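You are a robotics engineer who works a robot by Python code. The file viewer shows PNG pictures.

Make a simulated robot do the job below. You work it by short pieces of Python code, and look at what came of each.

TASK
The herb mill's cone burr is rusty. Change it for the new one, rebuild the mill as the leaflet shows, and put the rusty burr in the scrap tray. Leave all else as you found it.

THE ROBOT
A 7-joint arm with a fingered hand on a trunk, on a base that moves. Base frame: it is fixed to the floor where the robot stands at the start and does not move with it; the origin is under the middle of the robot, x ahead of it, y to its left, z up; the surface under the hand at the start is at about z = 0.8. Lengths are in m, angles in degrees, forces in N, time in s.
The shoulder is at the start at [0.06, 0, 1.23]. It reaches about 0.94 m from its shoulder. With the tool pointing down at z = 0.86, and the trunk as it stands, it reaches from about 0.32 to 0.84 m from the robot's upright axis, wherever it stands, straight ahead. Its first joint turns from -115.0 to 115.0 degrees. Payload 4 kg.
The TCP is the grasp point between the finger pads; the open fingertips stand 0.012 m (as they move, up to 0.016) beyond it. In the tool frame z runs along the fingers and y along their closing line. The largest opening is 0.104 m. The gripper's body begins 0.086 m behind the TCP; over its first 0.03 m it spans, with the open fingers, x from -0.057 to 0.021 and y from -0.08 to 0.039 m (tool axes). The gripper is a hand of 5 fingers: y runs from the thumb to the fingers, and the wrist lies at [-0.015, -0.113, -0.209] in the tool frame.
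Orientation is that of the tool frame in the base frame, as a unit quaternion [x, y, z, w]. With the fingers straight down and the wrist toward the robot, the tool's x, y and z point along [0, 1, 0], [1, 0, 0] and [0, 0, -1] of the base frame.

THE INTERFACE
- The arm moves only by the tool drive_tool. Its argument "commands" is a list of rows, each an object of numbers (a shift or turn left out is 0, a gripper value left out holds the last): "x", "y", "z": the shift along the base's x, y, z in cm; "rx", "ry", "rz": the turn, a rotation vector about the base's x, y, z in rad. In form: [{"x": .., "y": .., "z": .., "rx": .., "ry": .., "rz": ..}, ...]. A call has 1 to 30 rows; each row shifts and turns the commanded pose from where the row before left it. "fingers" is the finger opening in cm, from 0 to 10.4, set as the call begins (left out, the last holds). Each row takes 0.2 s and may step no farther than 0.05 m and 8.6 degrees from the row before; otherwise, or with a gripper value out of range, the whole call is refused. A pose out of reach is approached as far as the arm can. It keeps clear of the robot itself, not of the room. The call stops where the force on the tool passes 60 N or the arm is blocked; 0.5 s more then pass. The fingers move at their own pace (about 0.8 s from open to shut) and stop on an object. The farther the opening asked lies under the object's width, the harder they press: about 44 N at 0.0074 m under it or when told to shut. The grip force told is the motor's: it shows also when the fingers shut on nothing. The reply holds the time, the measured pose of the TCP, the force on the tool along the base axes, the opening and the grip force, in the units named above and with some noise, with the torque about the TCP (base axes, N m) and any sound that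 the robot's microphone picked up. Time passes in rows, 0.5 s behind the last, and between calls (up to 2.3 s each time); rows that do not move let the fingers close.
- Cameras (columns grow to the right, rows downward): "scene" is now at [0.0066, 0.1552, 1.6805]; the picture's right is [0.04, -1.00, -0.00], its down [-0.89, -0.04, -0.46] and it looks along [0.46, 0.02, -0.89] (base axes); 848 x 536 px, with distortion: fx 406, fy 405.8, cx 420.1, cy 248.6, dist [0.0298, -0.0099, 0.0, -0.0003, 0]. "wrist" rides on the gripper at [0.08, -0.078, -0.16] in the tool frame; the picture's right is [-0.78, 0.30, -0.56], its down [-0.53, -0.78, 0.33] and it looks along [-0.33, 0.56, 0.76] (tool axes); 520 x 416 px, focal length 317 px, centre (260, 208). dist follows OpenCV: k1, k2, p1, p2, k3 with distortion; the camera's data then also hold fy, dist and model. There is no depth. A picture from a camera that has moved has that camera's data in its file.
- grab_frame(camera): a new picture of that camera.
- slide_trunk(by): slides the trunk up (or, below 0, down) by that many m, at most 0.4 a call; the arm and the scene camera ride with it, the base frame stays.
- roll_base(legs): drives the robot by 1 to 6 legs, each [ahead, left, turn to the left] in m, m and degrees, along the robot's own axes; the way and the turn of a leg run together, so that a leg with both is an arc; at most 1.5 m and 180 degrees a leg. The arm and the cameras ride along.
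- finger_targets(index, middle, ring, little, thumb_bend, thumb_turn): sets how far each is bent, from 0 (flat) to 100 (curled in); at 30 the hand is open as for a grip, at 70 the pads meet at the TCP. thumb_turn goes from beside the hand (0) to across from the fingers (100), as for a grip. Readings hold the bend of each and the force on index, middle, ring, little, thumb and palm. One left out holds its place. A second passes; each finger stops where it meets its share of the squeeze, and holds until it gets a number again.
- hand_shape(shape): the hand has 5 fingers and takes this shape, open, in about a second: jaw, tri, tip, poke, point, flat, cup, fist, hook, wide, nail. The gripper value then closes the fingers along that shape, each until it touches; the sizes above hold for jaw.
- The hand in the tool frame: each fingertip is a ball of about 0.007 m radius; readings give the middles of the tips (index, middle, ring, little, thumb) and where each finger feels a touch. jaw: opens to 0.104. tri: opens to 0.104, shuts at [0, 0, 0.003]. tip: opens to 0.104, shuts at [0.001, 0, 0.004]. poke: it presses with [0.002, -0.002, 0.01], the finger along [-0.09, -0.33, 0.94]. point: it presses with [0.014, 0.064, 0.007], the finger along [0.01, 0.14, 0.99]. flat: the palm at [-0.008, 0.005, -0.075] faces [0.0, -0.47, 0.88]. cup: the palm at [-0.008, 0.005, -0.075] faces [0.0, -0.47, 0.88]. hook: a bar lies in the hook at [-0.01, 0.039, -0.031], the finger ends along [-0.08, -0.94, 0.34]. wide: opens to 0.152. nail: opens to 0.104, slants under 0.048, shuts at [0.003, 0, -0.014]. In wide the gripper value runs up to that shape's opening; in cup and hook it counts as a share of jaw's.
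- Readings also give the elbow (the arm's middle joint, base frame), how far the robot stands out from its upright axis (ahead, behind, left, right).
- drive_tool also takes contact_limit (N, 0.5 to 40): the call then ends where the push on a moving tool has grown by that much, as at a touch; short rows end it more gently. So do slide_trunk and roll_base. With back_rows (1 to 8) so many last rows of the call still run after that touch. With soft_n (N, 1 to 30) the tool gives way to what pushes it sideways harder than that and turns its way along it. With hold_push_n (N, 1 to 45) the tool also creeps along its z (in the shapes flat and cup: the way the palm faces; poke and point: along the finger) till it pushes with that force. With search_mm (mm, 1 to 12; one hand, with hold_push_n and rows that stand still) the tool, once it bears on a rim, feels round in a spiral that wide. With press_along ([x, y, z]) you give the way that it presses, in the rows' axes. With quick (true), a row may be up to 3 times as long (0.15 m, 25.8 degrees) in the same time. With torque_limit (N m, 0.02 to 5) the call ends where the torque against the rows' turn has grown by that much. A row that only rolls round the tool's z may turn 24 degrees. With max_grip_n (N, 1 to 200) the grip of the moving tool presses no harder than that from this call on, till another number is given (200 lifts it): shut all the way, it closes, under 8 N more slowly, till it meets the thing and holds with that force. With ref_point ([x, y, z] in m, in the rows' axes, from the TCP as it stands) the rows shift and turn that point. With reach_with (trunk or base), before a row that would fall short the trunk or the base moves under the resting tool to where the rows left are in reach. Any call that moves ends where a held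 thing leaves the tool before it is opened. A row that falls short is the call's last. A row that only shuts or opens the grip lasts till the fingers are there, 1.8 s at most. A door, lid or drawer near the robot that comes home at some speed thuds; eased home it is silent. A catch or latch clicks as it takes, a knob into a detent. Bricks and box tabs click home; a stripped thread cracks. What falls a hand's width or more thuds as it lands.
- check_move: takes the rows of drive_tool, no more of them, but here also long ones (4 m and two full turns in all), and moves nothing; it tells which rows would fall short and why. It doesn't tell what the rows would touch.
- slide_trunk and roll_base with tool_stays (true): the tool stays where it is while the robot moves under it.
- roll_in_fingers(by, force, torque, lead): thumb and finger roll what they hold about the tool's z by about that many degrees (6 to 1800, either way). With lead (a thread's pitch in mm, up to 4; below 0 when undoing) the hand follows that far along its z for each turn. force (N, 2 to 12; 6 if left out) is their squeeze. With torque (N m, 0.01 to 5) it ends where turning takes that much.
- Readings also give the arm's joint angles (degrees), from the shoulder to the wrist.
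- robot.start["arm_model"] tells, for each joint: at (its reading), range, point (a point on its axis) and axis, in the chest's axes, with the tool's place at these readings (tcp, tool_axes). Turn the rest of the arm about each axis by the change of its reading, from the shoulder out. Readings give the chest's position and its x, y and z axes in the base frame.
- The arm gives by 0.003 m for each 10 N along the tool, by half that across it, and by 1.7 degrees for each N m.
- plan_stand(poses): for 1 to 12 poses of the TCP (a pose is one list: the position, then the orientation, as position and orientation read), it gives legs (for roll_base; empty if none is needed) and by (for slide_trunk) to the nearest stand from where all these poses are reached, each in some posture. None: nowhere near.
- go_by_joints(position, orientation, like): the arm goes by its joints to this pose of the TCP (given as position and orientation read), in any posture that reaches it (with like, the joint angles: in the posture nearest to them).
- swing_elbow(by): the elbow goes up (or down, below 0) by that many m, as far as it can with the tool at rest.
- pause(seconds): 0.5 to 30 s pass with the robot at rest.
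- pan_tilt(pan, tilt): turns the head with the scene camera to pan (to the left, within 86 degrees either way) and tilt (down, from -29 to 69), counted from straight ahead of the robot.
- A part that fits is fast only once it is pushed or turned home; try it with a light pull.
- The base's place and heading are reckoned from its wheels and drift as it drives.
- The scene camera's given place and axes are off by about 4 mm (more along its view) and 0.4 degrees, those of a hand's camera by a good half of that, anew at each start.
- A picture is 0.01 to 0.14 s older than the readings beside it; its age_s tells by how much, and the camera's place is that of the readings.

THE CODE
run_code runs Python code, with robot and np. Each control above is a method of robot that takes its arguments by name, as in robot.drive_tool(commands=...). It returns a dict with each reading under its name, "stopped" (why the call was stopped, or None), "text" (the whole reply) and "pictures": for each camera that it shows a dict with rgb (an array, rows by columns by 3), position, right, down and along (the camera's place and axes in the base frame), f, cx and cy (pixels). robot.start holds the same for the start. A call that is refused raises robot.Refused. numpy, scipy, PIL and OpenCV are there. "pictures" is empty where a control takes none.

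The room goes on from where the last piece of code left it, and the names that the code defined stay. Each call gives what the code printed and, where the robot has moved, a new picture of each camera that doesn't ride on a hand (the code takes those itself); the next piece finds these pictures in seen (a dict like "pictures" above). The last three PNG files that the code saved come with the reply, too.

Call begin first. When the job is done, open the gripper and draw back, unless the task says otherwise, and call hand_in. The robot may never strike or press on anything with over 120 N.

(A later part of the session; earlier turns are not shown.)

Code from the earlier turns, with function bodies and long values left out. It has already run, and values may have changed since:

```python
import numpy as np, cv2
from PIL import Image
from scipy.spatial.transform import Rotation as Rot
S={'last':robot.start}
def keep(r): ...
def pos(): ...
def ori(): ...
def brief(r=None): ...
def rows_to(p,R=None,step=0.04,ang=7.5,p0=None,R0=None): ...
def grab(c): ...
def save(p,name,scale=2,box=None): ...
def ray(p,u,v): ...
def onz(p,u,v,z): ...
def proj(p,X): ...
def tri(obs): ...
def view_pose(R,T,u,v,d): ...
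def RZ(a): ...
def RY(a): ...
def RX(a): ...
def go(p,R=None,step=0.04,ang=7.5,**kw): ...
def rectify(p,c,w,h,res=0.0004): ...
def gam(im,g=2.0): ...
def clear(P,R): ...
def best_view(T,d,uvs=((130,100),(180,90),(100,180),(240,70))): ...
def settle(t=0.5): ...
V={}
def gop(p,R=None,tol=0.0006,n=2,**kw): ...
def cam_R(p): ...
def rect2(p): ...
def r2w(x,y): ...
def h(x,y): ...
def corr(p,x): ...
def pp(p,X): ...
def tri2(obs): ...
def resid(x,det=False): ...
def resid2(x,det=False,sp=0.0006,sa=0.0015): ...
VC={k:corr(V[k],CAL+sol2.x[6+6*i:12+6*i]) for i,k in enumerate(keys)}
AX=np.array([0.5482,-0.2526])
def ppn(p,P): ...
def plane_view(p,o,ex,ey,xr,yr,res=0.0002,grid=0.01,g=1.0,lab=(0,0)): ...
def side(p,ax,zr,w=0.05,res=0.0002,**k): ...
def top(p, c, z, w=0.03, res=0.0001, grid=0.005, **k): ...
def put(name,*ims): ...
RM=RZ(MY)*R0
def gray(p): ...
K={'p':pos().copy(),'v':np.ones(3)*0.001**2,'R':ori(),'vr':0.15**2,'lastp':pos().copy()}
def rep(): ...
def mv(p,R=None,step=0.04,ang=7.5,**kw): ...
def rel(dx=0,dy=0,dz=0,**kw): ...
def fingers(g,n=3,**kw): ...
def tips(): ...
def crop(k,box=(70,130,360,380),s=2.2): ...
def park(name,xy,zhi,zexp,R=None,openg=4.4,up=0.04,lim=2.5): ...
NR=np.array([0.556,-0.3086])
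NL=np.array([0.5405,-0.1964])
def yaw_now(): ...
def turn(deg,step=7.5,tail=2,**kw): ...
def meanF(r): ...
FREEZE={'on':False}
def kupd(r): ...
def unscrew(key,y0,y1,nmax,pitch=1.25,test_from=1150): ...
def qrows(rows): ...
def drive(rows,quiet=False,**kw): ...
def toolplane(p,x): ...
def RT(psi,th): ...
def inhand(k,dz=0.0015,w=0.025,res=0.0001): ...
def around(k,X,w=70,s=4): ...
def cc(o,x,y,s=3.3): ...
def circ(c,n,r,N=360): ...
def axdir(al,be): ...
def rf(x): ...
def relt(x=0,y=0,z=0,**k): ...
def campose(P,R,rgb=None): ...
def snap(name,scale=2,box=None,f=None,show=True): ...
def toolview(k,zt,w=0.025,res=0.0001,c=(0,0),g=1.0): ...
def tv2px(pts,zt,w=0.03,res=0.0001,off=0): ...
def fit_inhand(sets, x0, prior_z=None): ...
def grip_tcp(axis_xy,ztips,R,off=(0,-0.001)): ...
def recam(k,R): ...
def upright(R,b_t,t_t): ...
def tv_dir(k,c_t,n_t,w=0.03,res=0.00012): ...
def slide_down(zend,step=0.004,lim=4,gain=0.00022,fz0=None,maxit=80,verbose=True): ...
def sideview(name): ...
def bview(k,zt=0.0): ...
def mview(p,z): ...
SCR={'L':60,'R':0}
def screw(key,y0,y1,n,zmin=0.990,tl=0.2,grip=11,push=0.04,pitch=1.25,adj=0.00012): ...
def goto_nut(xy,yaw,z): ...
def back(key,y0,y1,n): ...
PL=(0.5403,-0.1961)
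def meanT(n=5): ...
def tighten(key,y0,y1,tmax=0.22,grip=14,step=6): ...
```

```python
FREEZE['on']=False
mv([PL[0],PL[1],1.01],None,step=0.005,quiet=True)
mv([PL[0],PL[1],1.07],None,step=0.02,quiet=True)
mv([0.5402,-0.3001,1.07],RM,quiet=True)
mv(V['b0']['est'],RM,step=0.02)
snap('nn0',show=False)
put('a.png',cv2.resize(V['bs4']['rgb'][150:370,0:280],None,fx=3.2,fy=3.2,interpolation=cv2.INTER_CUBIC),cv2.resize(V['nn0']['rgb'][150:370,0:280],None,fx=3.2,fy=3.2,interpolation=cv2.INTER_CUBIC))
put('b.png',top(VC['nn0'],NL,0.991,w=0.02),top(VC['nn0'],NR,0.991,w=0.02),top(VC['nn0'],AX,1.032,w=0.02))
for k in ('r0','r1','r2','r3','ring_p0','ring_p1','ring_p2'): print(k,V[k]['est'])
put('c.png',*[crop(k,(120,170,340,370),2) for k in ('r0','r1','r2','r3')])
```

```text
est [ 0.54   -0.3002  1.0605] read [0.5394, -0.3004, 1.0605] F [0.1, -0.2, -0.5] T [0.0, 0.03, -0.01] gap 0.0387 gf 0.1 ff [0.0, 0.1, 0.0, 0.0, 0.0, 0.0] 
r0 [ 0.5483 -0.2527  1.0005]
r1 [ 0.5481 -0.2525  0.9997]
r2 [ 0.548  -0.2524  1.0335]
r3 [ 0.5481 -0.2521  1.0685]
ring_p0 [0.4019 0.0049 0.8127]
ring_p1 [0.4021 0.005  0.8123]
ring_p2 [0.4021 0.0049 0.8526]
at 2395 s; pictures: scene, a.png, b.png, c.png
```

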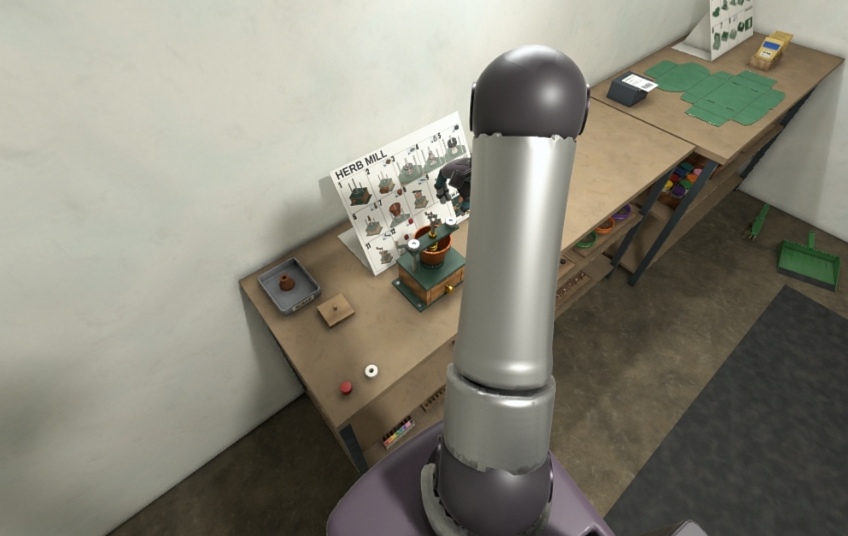

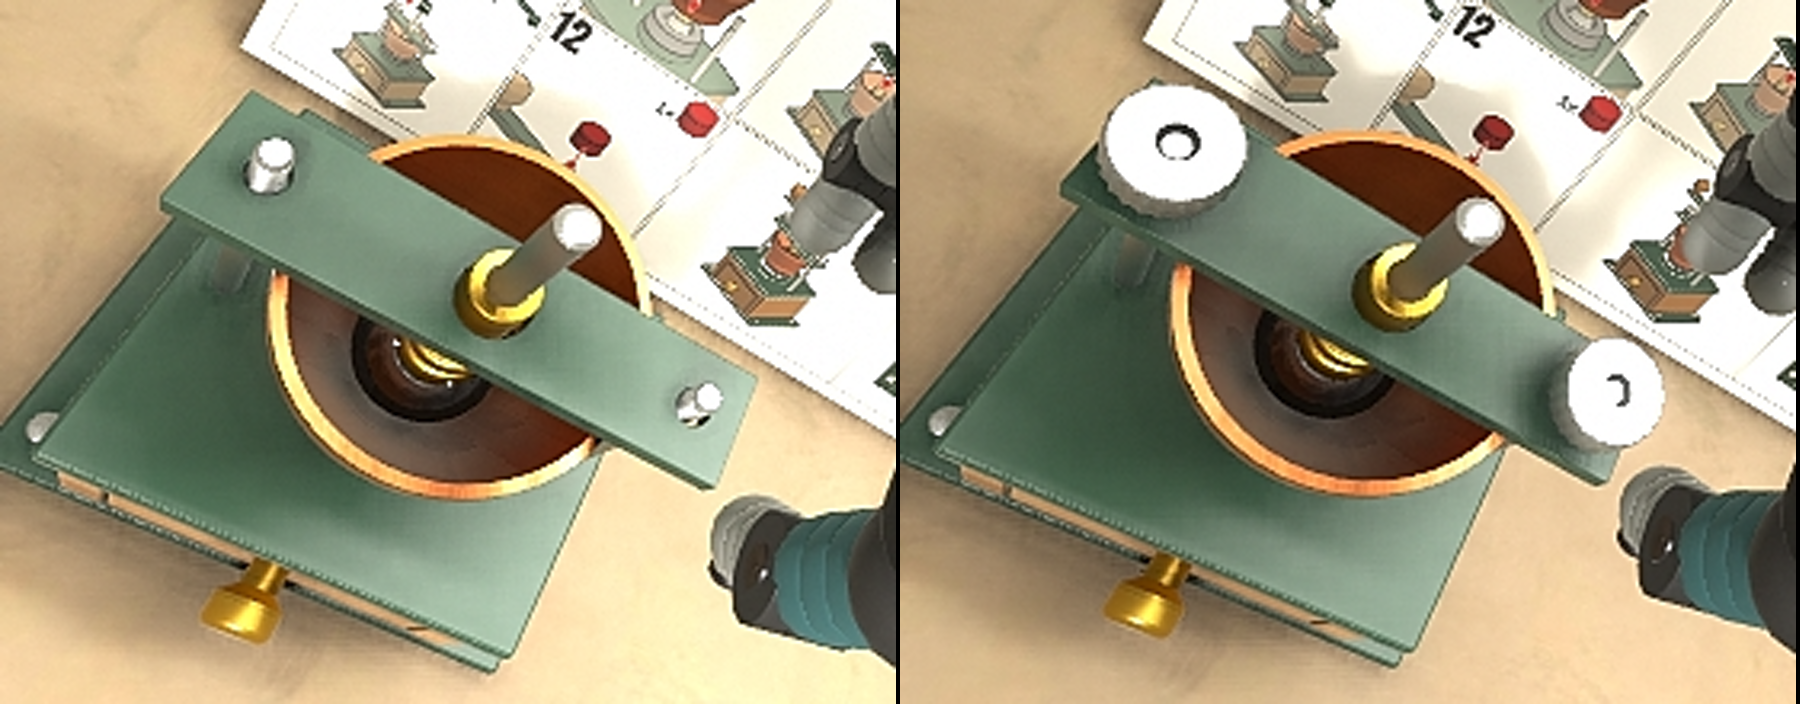

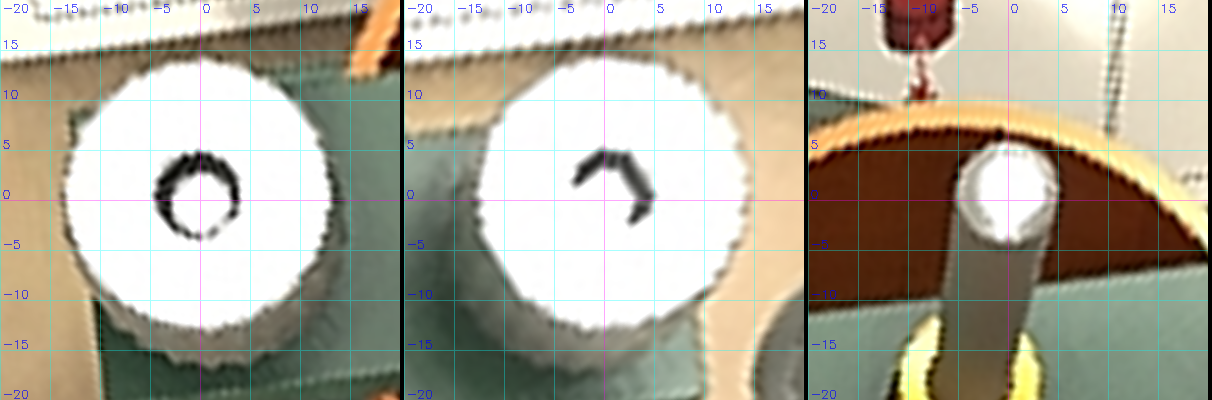

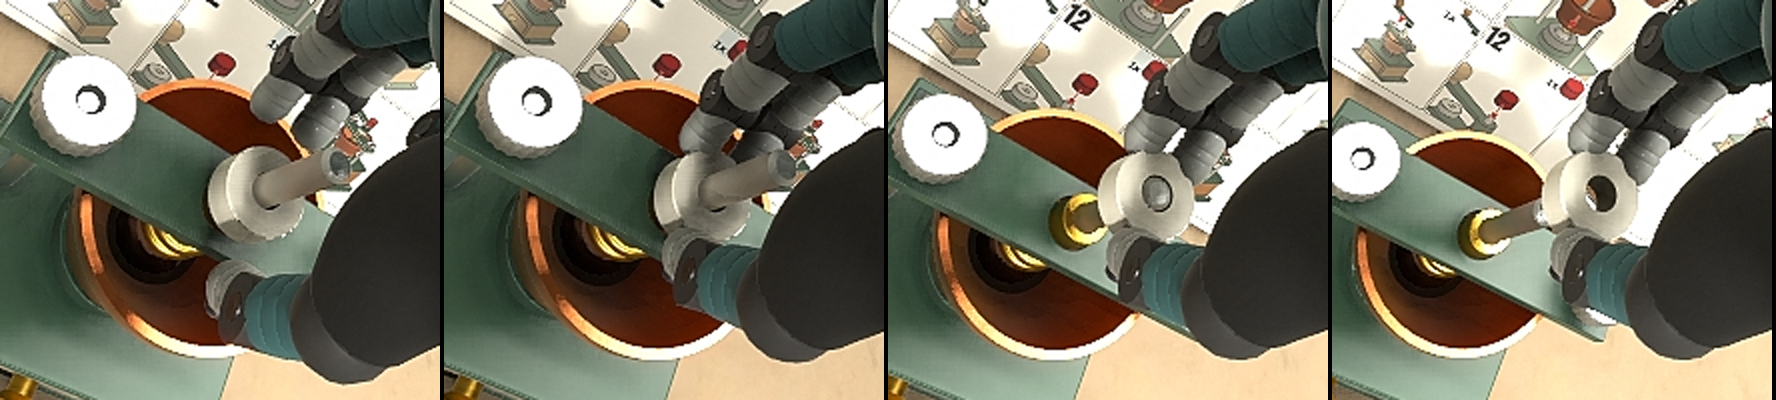

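```python
mv([K['p'][0],K['p'][1],1.08],RM,quiet=True)
mv([0.402,0.005,1.08],RM,quiet=True)
fingers(4.4,n=1,quiet=True)
mv([0.402,0.005,0.84],RM,quiet=True)
mv([0.402,0.005,0.826],RM,step=0.005)
snap('wr0',show=False)
put('b.png',toolview('wr0',K['p'][2]-0.812),toolview('r3',0.0007),crop('wr0',(140,170,340,370),2.5))
```

```text
est [0.4021 0.0051 0.8258] read [0.4022, 0.0053, 0.8248] F [0.1, -0.8, -0.8] T [0.01, -0.01, 0.01] gap 0.0435 gf 0.1 ff [0.1, 0.0, 0.1, 0.0, 0.1, 0.0]
at 2403 s; pictures: scene, b.png
```

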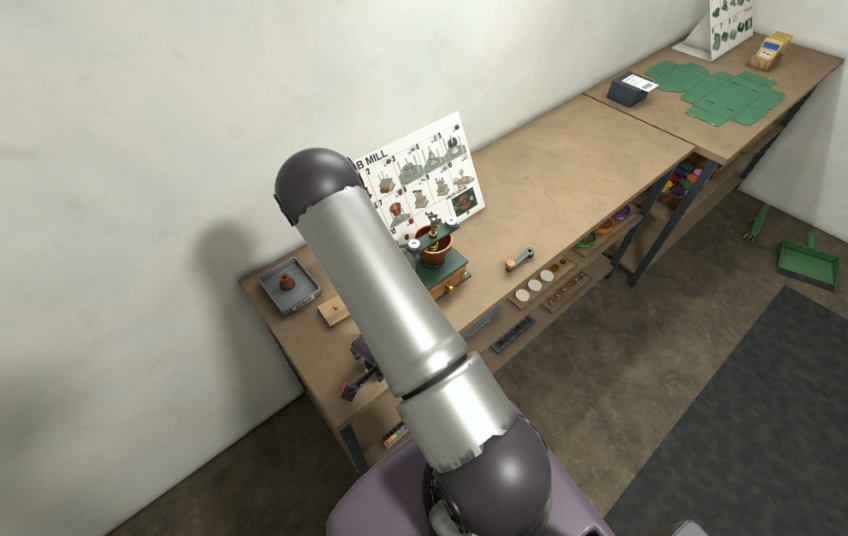

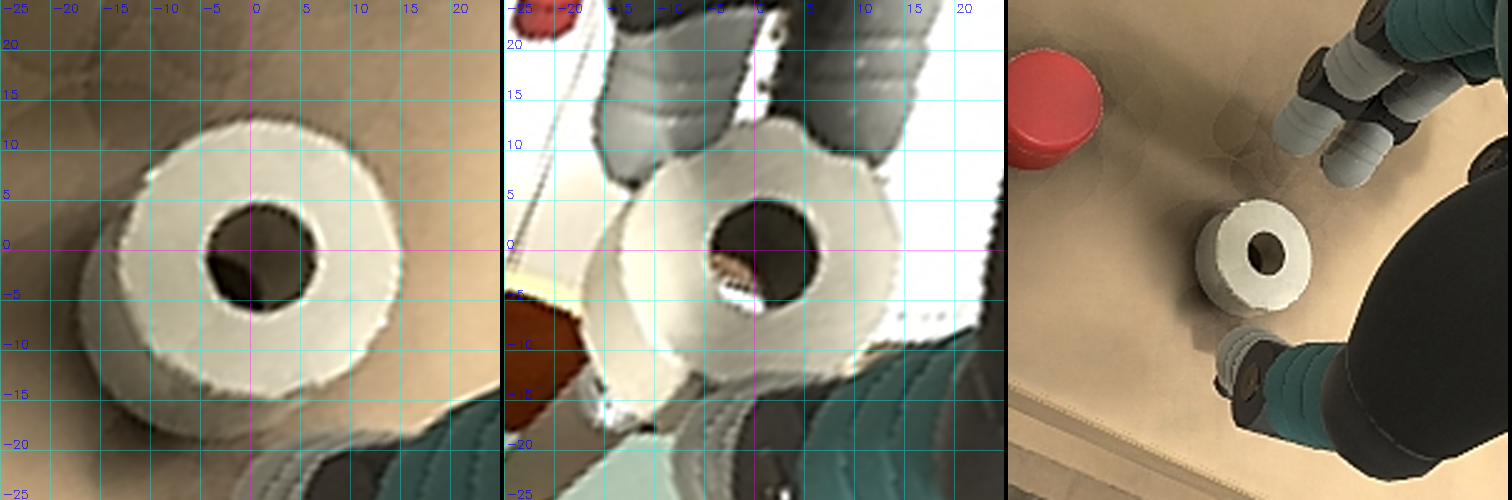

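```python
relt(-0.0007,-0.0005,0)
mv([K['p'][0],K['p'][1],0.818],RM,step=0.004,contact_limit=3,quiet=True)
fingers(3.7,n=2,quiet=True)
r=mv([K['p'][0],K['p'][1],0.8124],RM,step=0.001,contact_limit=2.5)
r=drive([{}]*2,quiet=True)
snap('wr1',show=False)
r=fingers(0,n=6,max_grip_n=10); print(r['fingertips'],r['touch'])
snap('wr2',show=False)
rel(dz=0.02,step=0.005)
snap('wr3',show=False)
put('b.png',toolview('wr1',0.0),toolview('wr2',0.0),toolview('wr3',0.0))
```

```text
est [0.4018 0.0044 0.8256] read [0.4025, 0.0049, 0.8247] F [0.0, 0.1, -0.2] T [-0.01, 0.04, 0.01] gap 0.0435 gf 0.0 ff [0.0, 0.0, 0.0, 0.0, 0.0, 0.1] 
est [0.402  0.0042 0.8124] read [0.4023, 0.0033, 0.8128] F [-0.1, -0.2, -0.3] T [-0.02, -0.01, 0.0] gap 0.0376 gf 0.1 ff [0.0, 0.0, 0.0, 0.0, 0.0, 0.0] 
est [0.402  0.0042 0.8124] read [0.4025, 0.0033, 0.8126] F [0.13, 0.06, -0.12] T [0.03, -0.03, -0.01] gap 0.0211 gf 9.3 ff [3.5, 3.8, 0.0, 0.0, 7.0, 0.0] 
[[0.0096, 0.0164, 0.0041], [-0.0086, 0.0154, 0.0043], [-0.0241, -0.0067, -0.0637], [-0.0356, -0.0057, -0.0699], [-0.0007, -0.0188, 0.0023]] [[0.0075, 0.0119, 0.0034], [-0.007, 0.0098, 0.0036], None, None, [0.0019, -0.0135, 0.0033]]
est [0.4021 0.004  0.8326] read [0.4027, 0.0031, 0.8334] F [-0.5, -0.1, 0.2] T [0.02, -0.02, -0.04] gap 0.0198 gf 10.0 ff [3.8, 4.9, 0.0, 0.0, 7.9, 0.0]
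at 2412 s; pictures: scene, b.png
```

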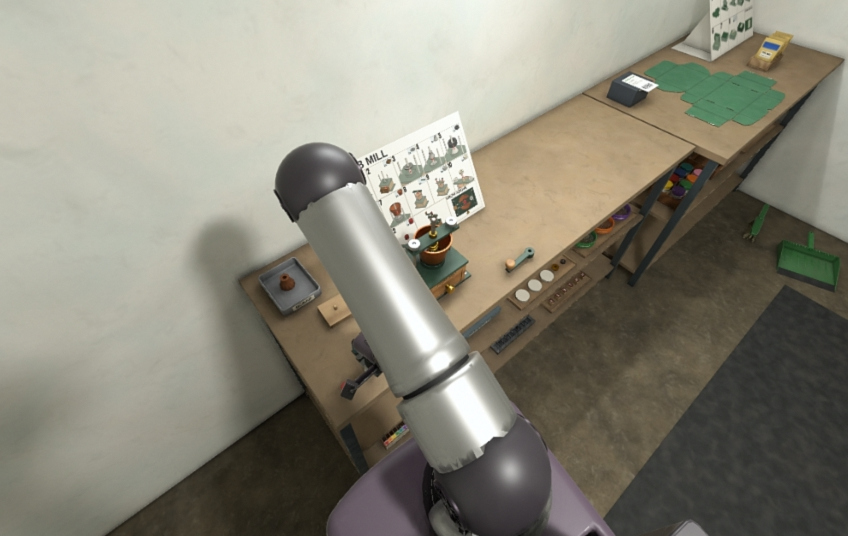

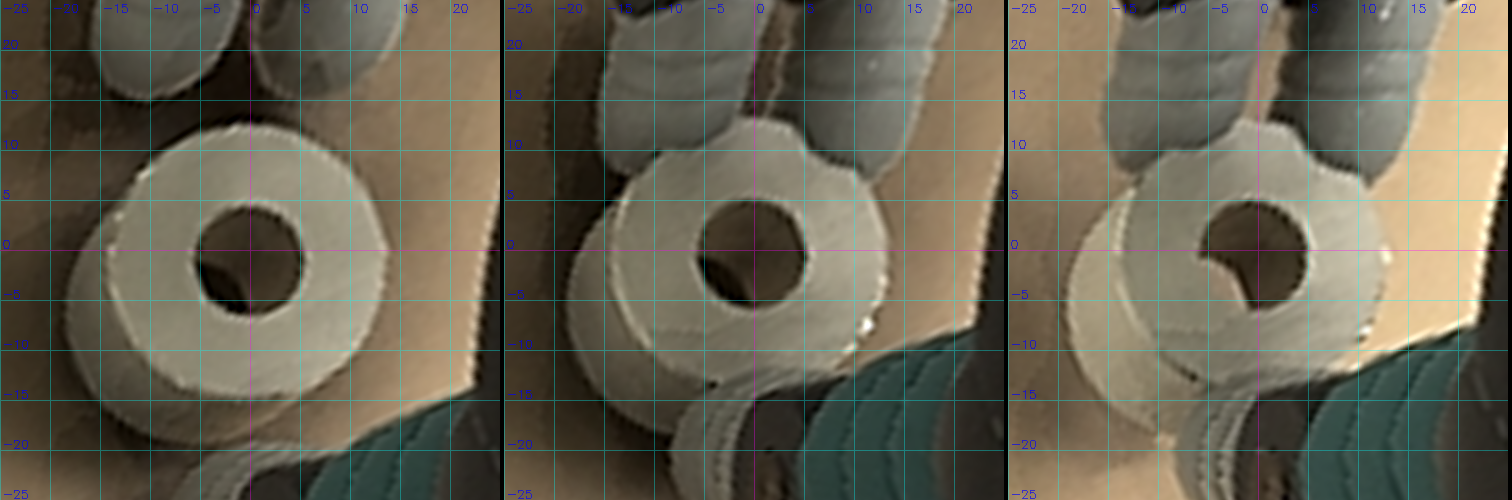

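```python
mv([K['p'][0],K['p'][1],1.085],RM,quiet=True)
mv([0.5480,-0.2532,1.085],RM,quiet=True)
mv([0.5480,-0.2532,1.075],RM,step=0.005)
snap('wr4',show=False); z4=K['p'][2]
mv([0.5480,-0.2532,1.0685],RM,step=0.005)
snap('wr5',show=False)
put('b.png',toolview('wr4',z4-1.031),toolview('wr5',1.0685-1.031),toolview('r3',1.0685-1.031))
put('c.png',toolview('wr5',0.0),toolview('r3',0.0),toolview('r2',0.0))
```

```text
est [ 0.548  -0.2531  1.0751] read [0.548, -0.2529, 1.0753] F [0.1, -0.4, -0.8] T [-0.04, -0.02, 0.0] gap 0.0199 gf 9.8 ff [4.0, 4.3, 0.0, 0.0, 7.8, 0.0] 
est [ 0.5482 -0.2532  1.0684] read [0.549, -0.2529, 1.0682] F [-0.1, -0.3, 0.6] T [0.0, -0.01, 0.03] gap 0.0187 gf 10.1 ff [4.4, 4.3, 0.0, 0.0, 7.9, 0.1]
at 2420 s; pictures: scene, b.png, c.png
```

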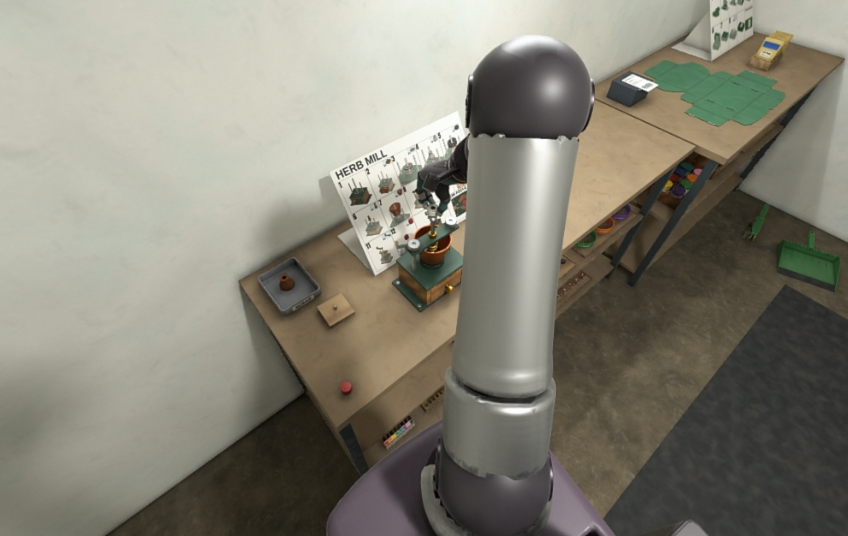

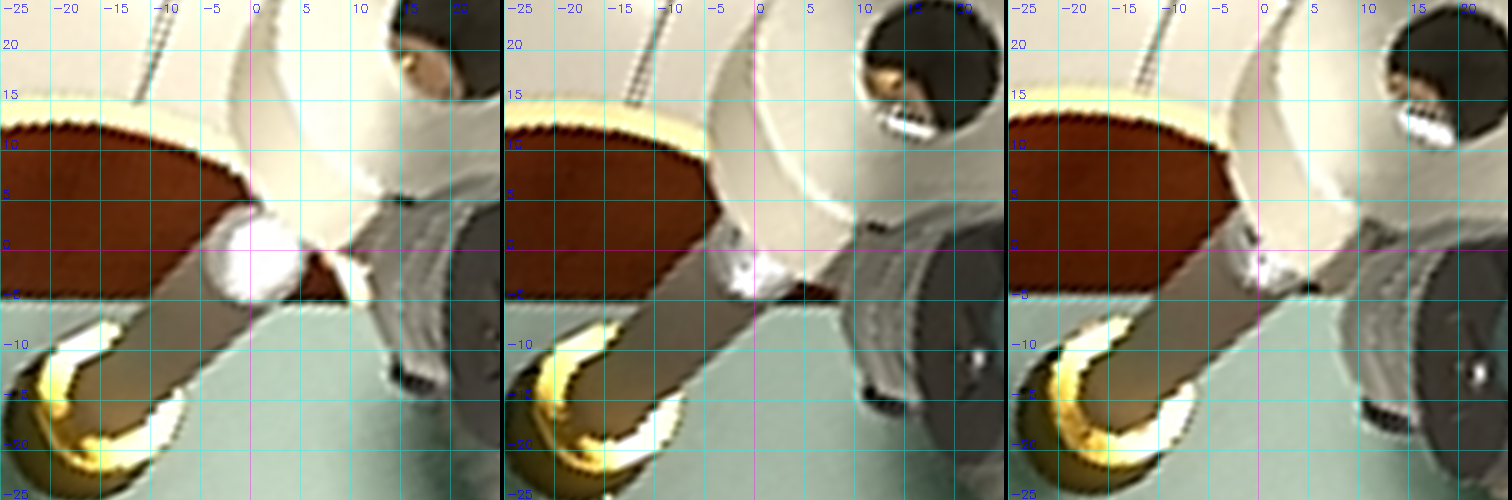

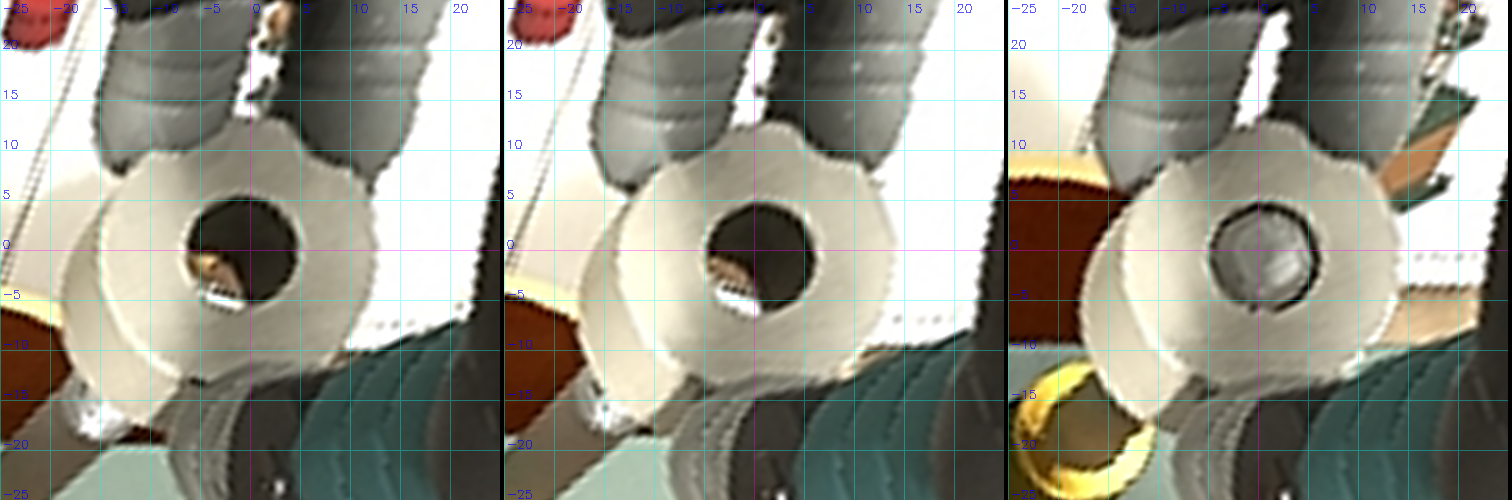

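```python
relt(-0.0007,-0.0008,0)
mv([K['p'][0],K['p'][1],1.048],None,step=0.004,contact_limit=3)
snap('wr6',show=False)
FREEZE['on']=True
for i in range(12):
    r=drive([dict(z=-0.1)]+[{}]*3,quiet=True); F=meanF(r)
    print(K['p'],r['position'],F,r['finger forces'])
    if F[2]>1.5: break
snap('wr7',show=False)
put('b.png',toolview('wr6',0.0),toolview('wr7',0.0))
```

```text
est [ 0.5475 -0.2539  1.0683] read [0.5474, -0.2533, 1.0676] F [0.2, -0.5, -0.2] T [0.02, 0.0, 0.0] gap 0.0191 gf 10.1 ff [5.2, 4.0, 0.0, 0.1, 8.6, 0.1] 
est [ 0.5476 -0.254   1.0482] read [0.5483, -0.2548, 1.0493] F [0.5, -0.4, -0.5] T [0.01, 0.0, 0.03] gap 0.0194 gf 10.0 ff [5.1, 4.1, 0.0, 0.0, 8.6, 0.1] 
[ 0.5476 -0.254   1.0472] [0.5473, -0.2543, 1.0468] [0.26 0.07 0.06] [5.2, 4.0, 0.0, 0.1, 8.6, 0.0]
[ 0.5476 -0.254   1.0462] [0.5468, -0.2551, 1.0459] [-0.2   0.25 -0.55] [5.2, 3.9, 0.0, 0.1, 8.7, 0.0]
[ 0.5476 -0.254   1.0452] [0.5478, -0.2531, 1.0449] [ 0.05 -0.03 -0.09] [5.3, 4.6, 0.0, 0.0, 8.2, 0.0]
[ 0.5476 -0.254   1.0442] [0.5479, -0.254, 1.044] [0.12 0.51 0.57] [5.9, 4.5, 0.0, 0.0, 7.9, 0.0]
[ 0.5476 -0.254   1.0432] [0.5488, -0.2533, 1.0423] [1.06 0.55 0.9 ] [5.4, 4.6, 0.0, 0.1, 8.1, 0.1]
[ 0.5476 -0.254   1.0422] [0.5485, -0.253, 1.0425] [ 0.04 -0.07  0.21] [5.4, 4.2, 0.0, 0.0, 8.2, 0.0]
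[ 0.5476 -0.254   1.0412] [0.547, -0.2532, 1.0421] [0.06 0.35 0.  ] [5.7, 4.3, 0.0, 0.0, 8.2, 0.0]
[ 0.5476 -0.254   1.0402] [0.5477, -0.2538, 1.04] [1.02 0.03 0.12] [5.7, 5.3, 0.0, 0.0, 8.3, 0.0]
[ 0.5476 -0.254   1.0392] [0.5473, -0.2533, 1.0391] [1.41 0.   0.34] [5.8, 5.6, 0.0, 0.0, 8.1, 0.1]
[ 0.5476 -0.254   1.0382] [0.5464, -0.2538, 1.0376] [1.18 0.44 0.67] [5.7, 5.2, 0.0, 0.0, 8.1, 0.1]
[ 0.5476 -0.254   1.0372] [0.5471, -0.2534, 1.037] [1.22 0.64 0.15] [5.4, 5.4, 0.0, 0.0, 7.9, 0.0]
[ 0.5476 -0.254   1.0362] [0.5468, -0.2533, 1.0366] [2.51 0.54 0.38] [5.9, 6.2, 0.1, 0.0, 7.5, 0.0]
at 2435 s; pictures: scene, b.png
```

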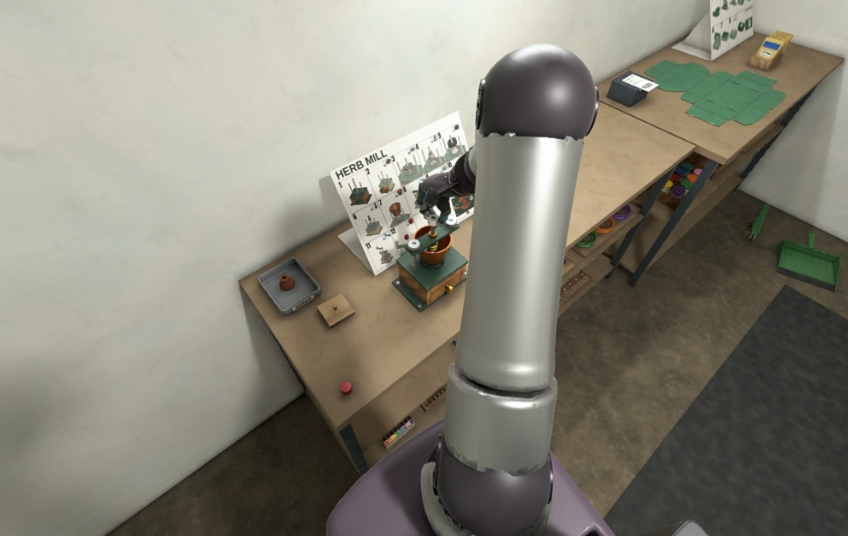

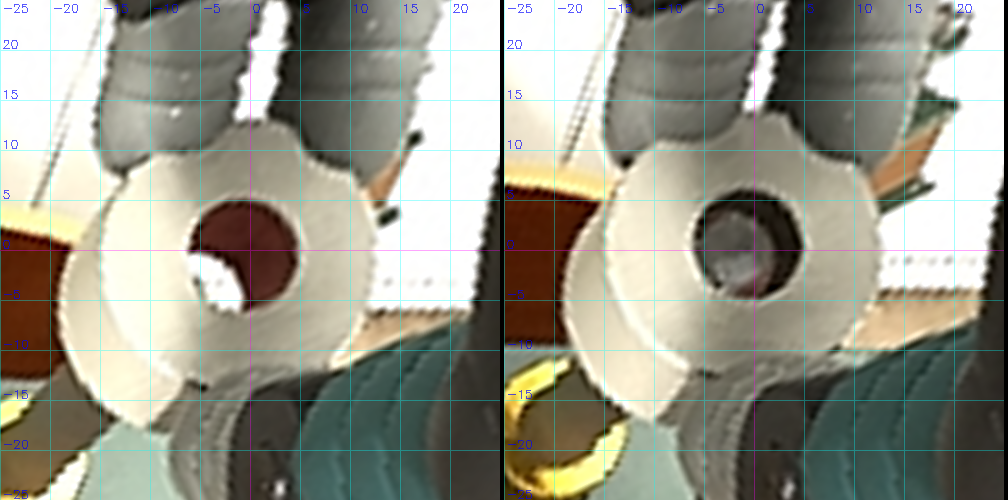

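```python
res=slide_down(0.996,step=0.004,lim=3.5,fz0=2.5); print(res)
snap('wr8',show=False)
put('b.png',crop('wr8',(120,170,340,370),3.5),crop('r1',(120,170,340,370),3.5))
```

```text
[ 0.5482 -0.254   1.0322] 1.0321 [-0.09  0.17 -0.06] [4.9, 5.1, 0.1, 0.1, 7.7, 0.0] 
[ 0.5482 -0.254   1.0282] 1.0285 [ 1.44 -0.03  0.19] [5.4, 5.2, 0.0, 0.1, 7.7, 0.0] 
[ 0.5485 -0.254   1.0242] 1.024 [ 0.12 -0.31 -0.01] [4.8, 4.9, 0.0, 0.1, 8.1, 0.0] 
[ 0.5485 -0.254   1.0202] 1.0215 [-0.39 -0.05 -0.28] [4.5, 4.9, 0.0, 0.0, 7.7, 0.0] 
[ 0.5485 -0.254   1.0162] 1.0156 [ 0.34 -0.11 -0.1 ] [4.5, 3.8, 0.0, 0.0, 8.0, 0.1] 
[ 0.5485 -0.254   1.0122] 1.0119 [ 0.11 -0.05 -0.09] [5.0, 3.5, 0.0, 0.0, 8.2, 0.0] 
[ 0.5485 -0.254   1.0082] 1.0081 [0.15 0.01 0.53] [4.8, 4.1, 0.0, 0.1, 8.3, 0.0] 
[ 0.5485 -0.254   1.0042] 1.0044 [0.34 0.71 0.11] [5.5, 4.1, 0.1, 0.1, 8.1, 0.1] 
[ 0.5485 -0.2538  1.0002] 1.0003 [0.44 0.75 0.08] [5.8, 4.3, 0.0, 0.1, 8.4, 0.1] 
[ 0.5485 -0.2536  0.9993] 0.9992 [0.44 0.75 0.99] [5.1, 4.9, 0.1, 0.0, 8.0, 0.0] STOP
[ 0.5485 -0.2534  0.9984] 0.9985 [ 0.29 -0.03  1.01] [5.3, 4.2, 0.0, 0.0, 8.4, 0.1] STOP
contact
at 2455 s; pictures: scene, b.png
```

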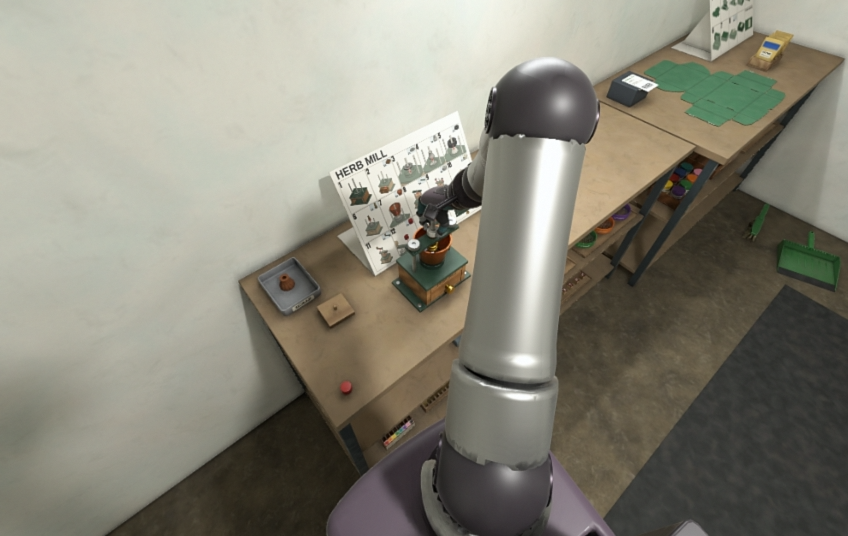

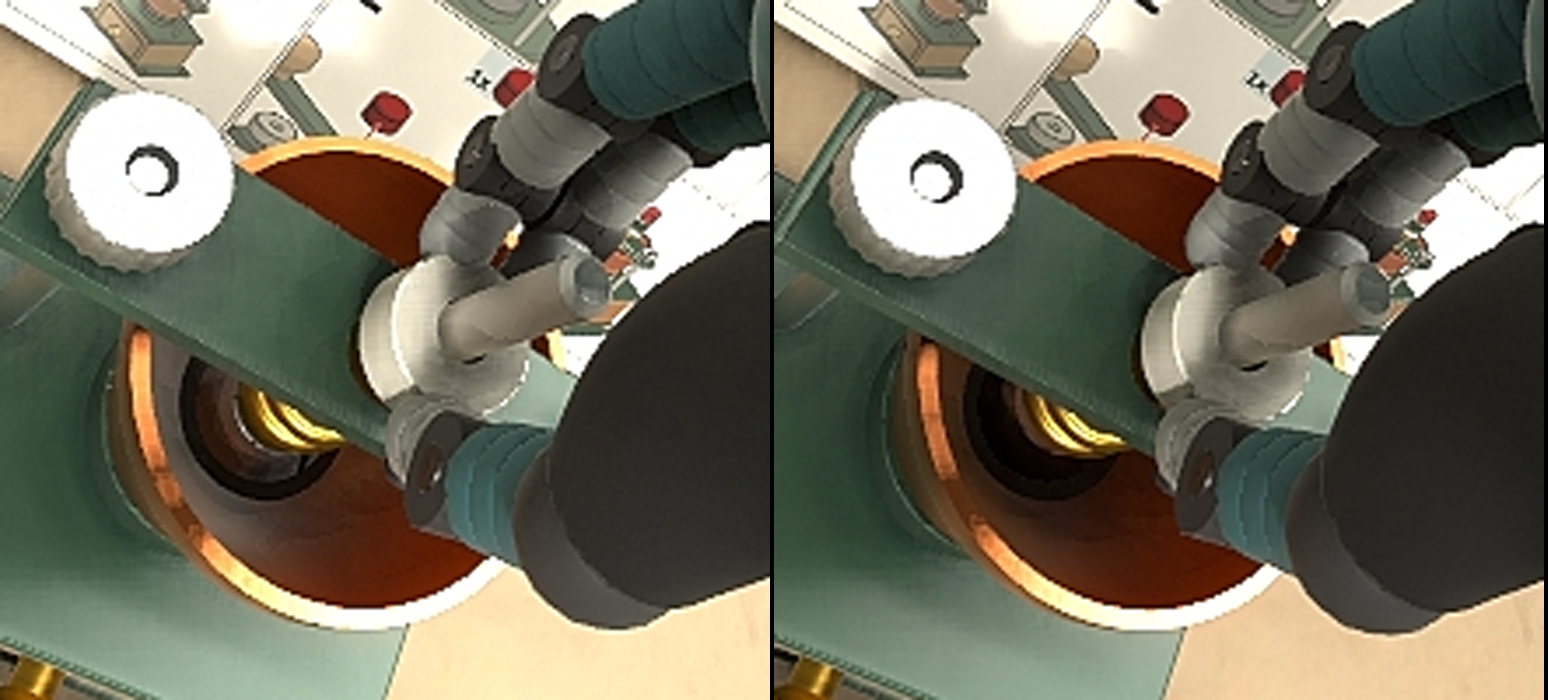

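```python
fingers(4.4,n=4)
FREEZE['on']=False
snap('wr9',show=False)
mv([0.5482,-0.2530,1.04],None,step=0.008,contact_limit=4,quiet=True)
mv([0.5482,-0.2530,1.085],None,step=0.02,quiet=True)
mv([0.475,-0.530,1.085],RM,quiet=True)
mv([0.475,-0.530,0.88],RM,quiet=True)
snap('ck0',show=False)
mv([0.475,-0.530,0.845],RM,step=0.01)
snap('ck1',show=False)
for k in ('k0','k1','k2','k3','k4','k5','k6','k7','k8','k9'): print(k,V[k]['est'])
put('a.png',crop('wr9',(120,170,340,370),3.5),crop('r0',(120,170,340,370),3.5))
put('b.png',cv2.resize(V['ck0']['rgb'],None,fx=1.8,fy=1.8),cv2.resize(V['ck1']['rgb'],None,fx=1.8,fy=1.8))
put('c.png',*[crop(k,(60,90,340,370),1.35) for k in ('k1','k2','k3','k4','k5')])
```

```text
est [ 0.5485 -0.2534  0.9984] read [0.5471, -0.254, 0.9982] F [0.19, 0.04, 0.34] T [0.0, -0.05, 0.01] gap 0.0445 gf 0.0 ff [0.1, 0.0, 0.0, 0.0, 0.1, 0.1] 
est [ 0.475  -0.5299  0.8452] read [0.4747, -0.5293, 0.846] F [1.1, -0.3, -0.3] T [0.03, -0.03, -0.01] gap 0.0445 gf 0.1 ff [0.0, 0.0, 0.1, 0.0, 0.1, 0.1] 
k0 [ 0.5381 -0.2828  1.0797]
k1 [ 0.5482 -0.2525  1.016 ]
k2 [ 0.5482 -0.2525  1.0239]
k3 [ 0.5483 -0.2526  1.0298]
k4 [ 0.5484 -0.2525  1.0488]
k5 [ 0.5486 -0.2524  1.0786]
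k6 [ 0.475  -0.5297  0.8453]
k7 [ 0.475  -0.5299  0.8175]
k8 [ 0.475  -0.5299  0.8172]
k9 [ 0.4747 -0.5302  0.8672]
at 2468 s; pictures: scene, a.png, b.png, c.png
```

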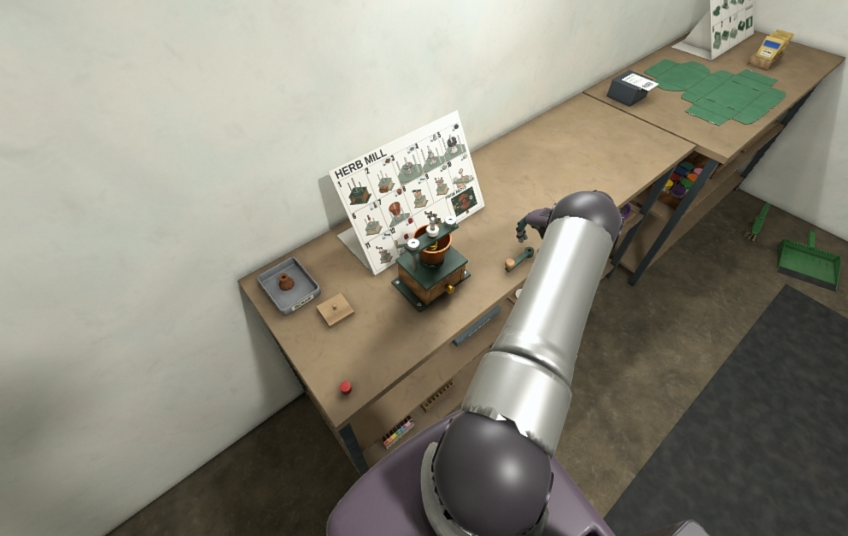

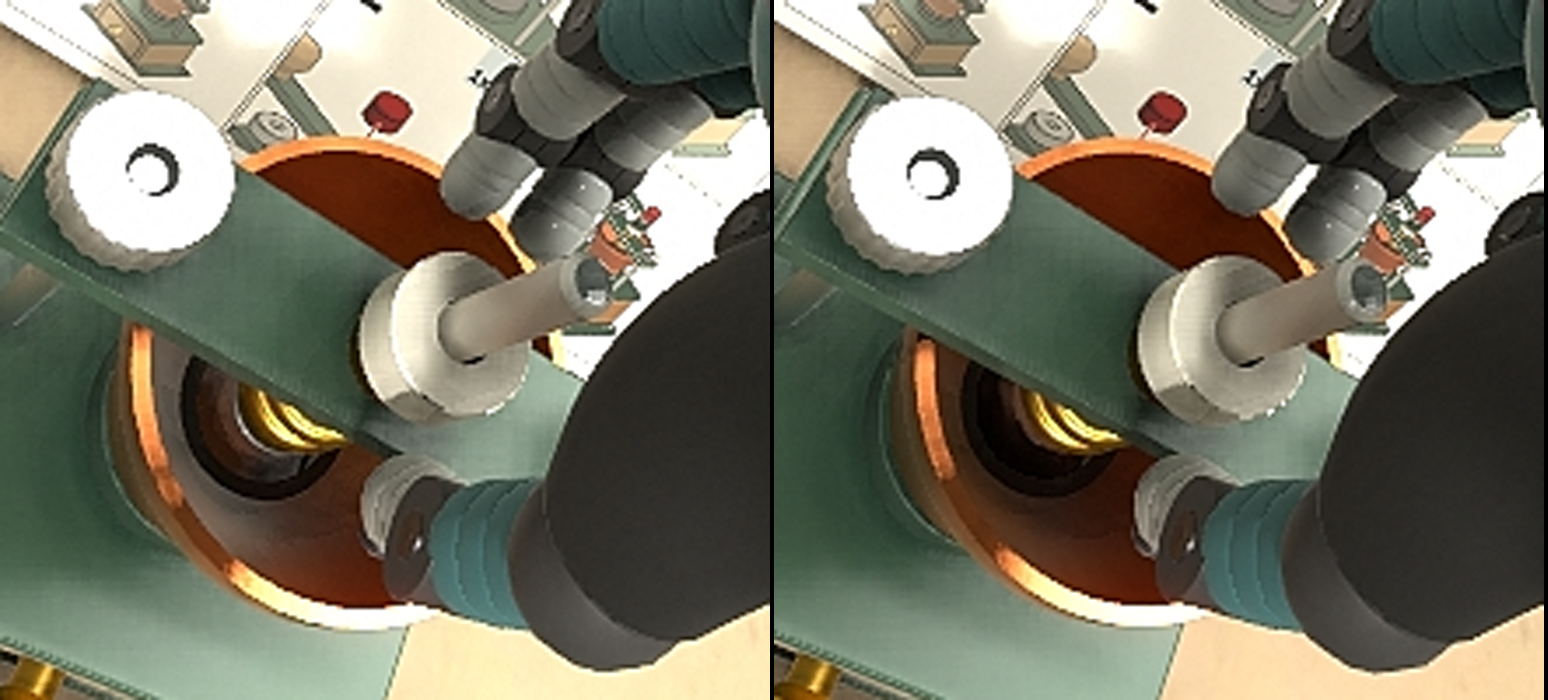

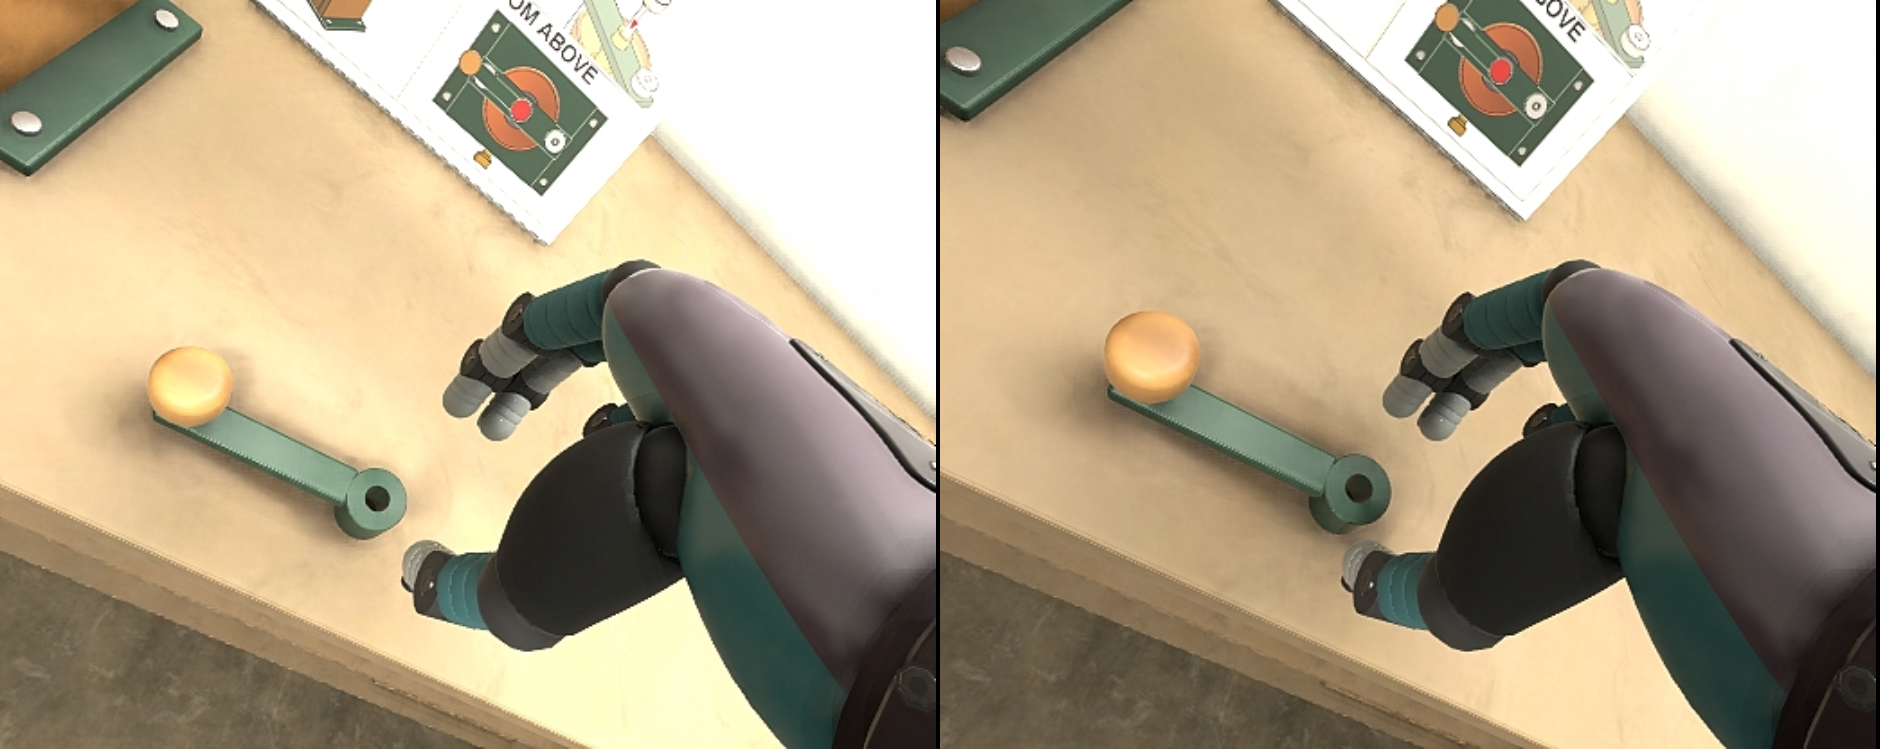

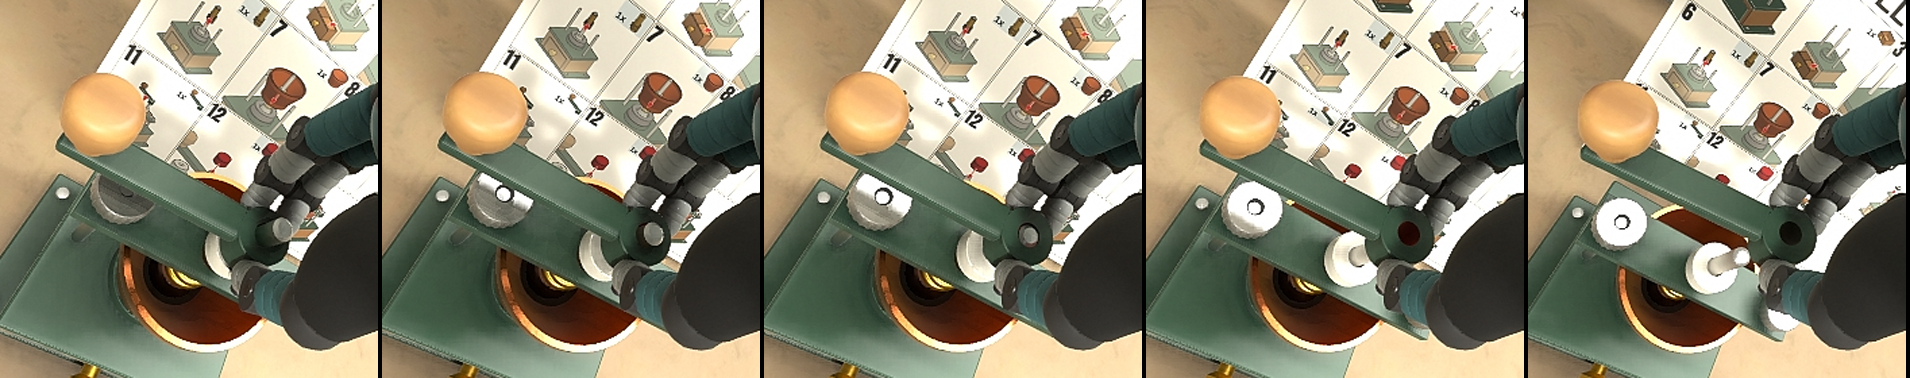

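```python
def cview(k,zt):
    q=campose(np.zeros(3),Rot.identity(),V[k]['rgb'])
    return plane_view(q,[0,0,zt],[-1,0,0],[0,1,0],(-0.10,0.025),(-0.025,0.025),0.0001,0.005)
ims=[cview('ck1',0.8452-0.821),cview('k1',1.016-1.020),cview('k8',0.8172-0.821)]
Image.fromarray(np.vstack(ims)).save('b.png')
```

```text
at 2468 s; pictures: b.png
```

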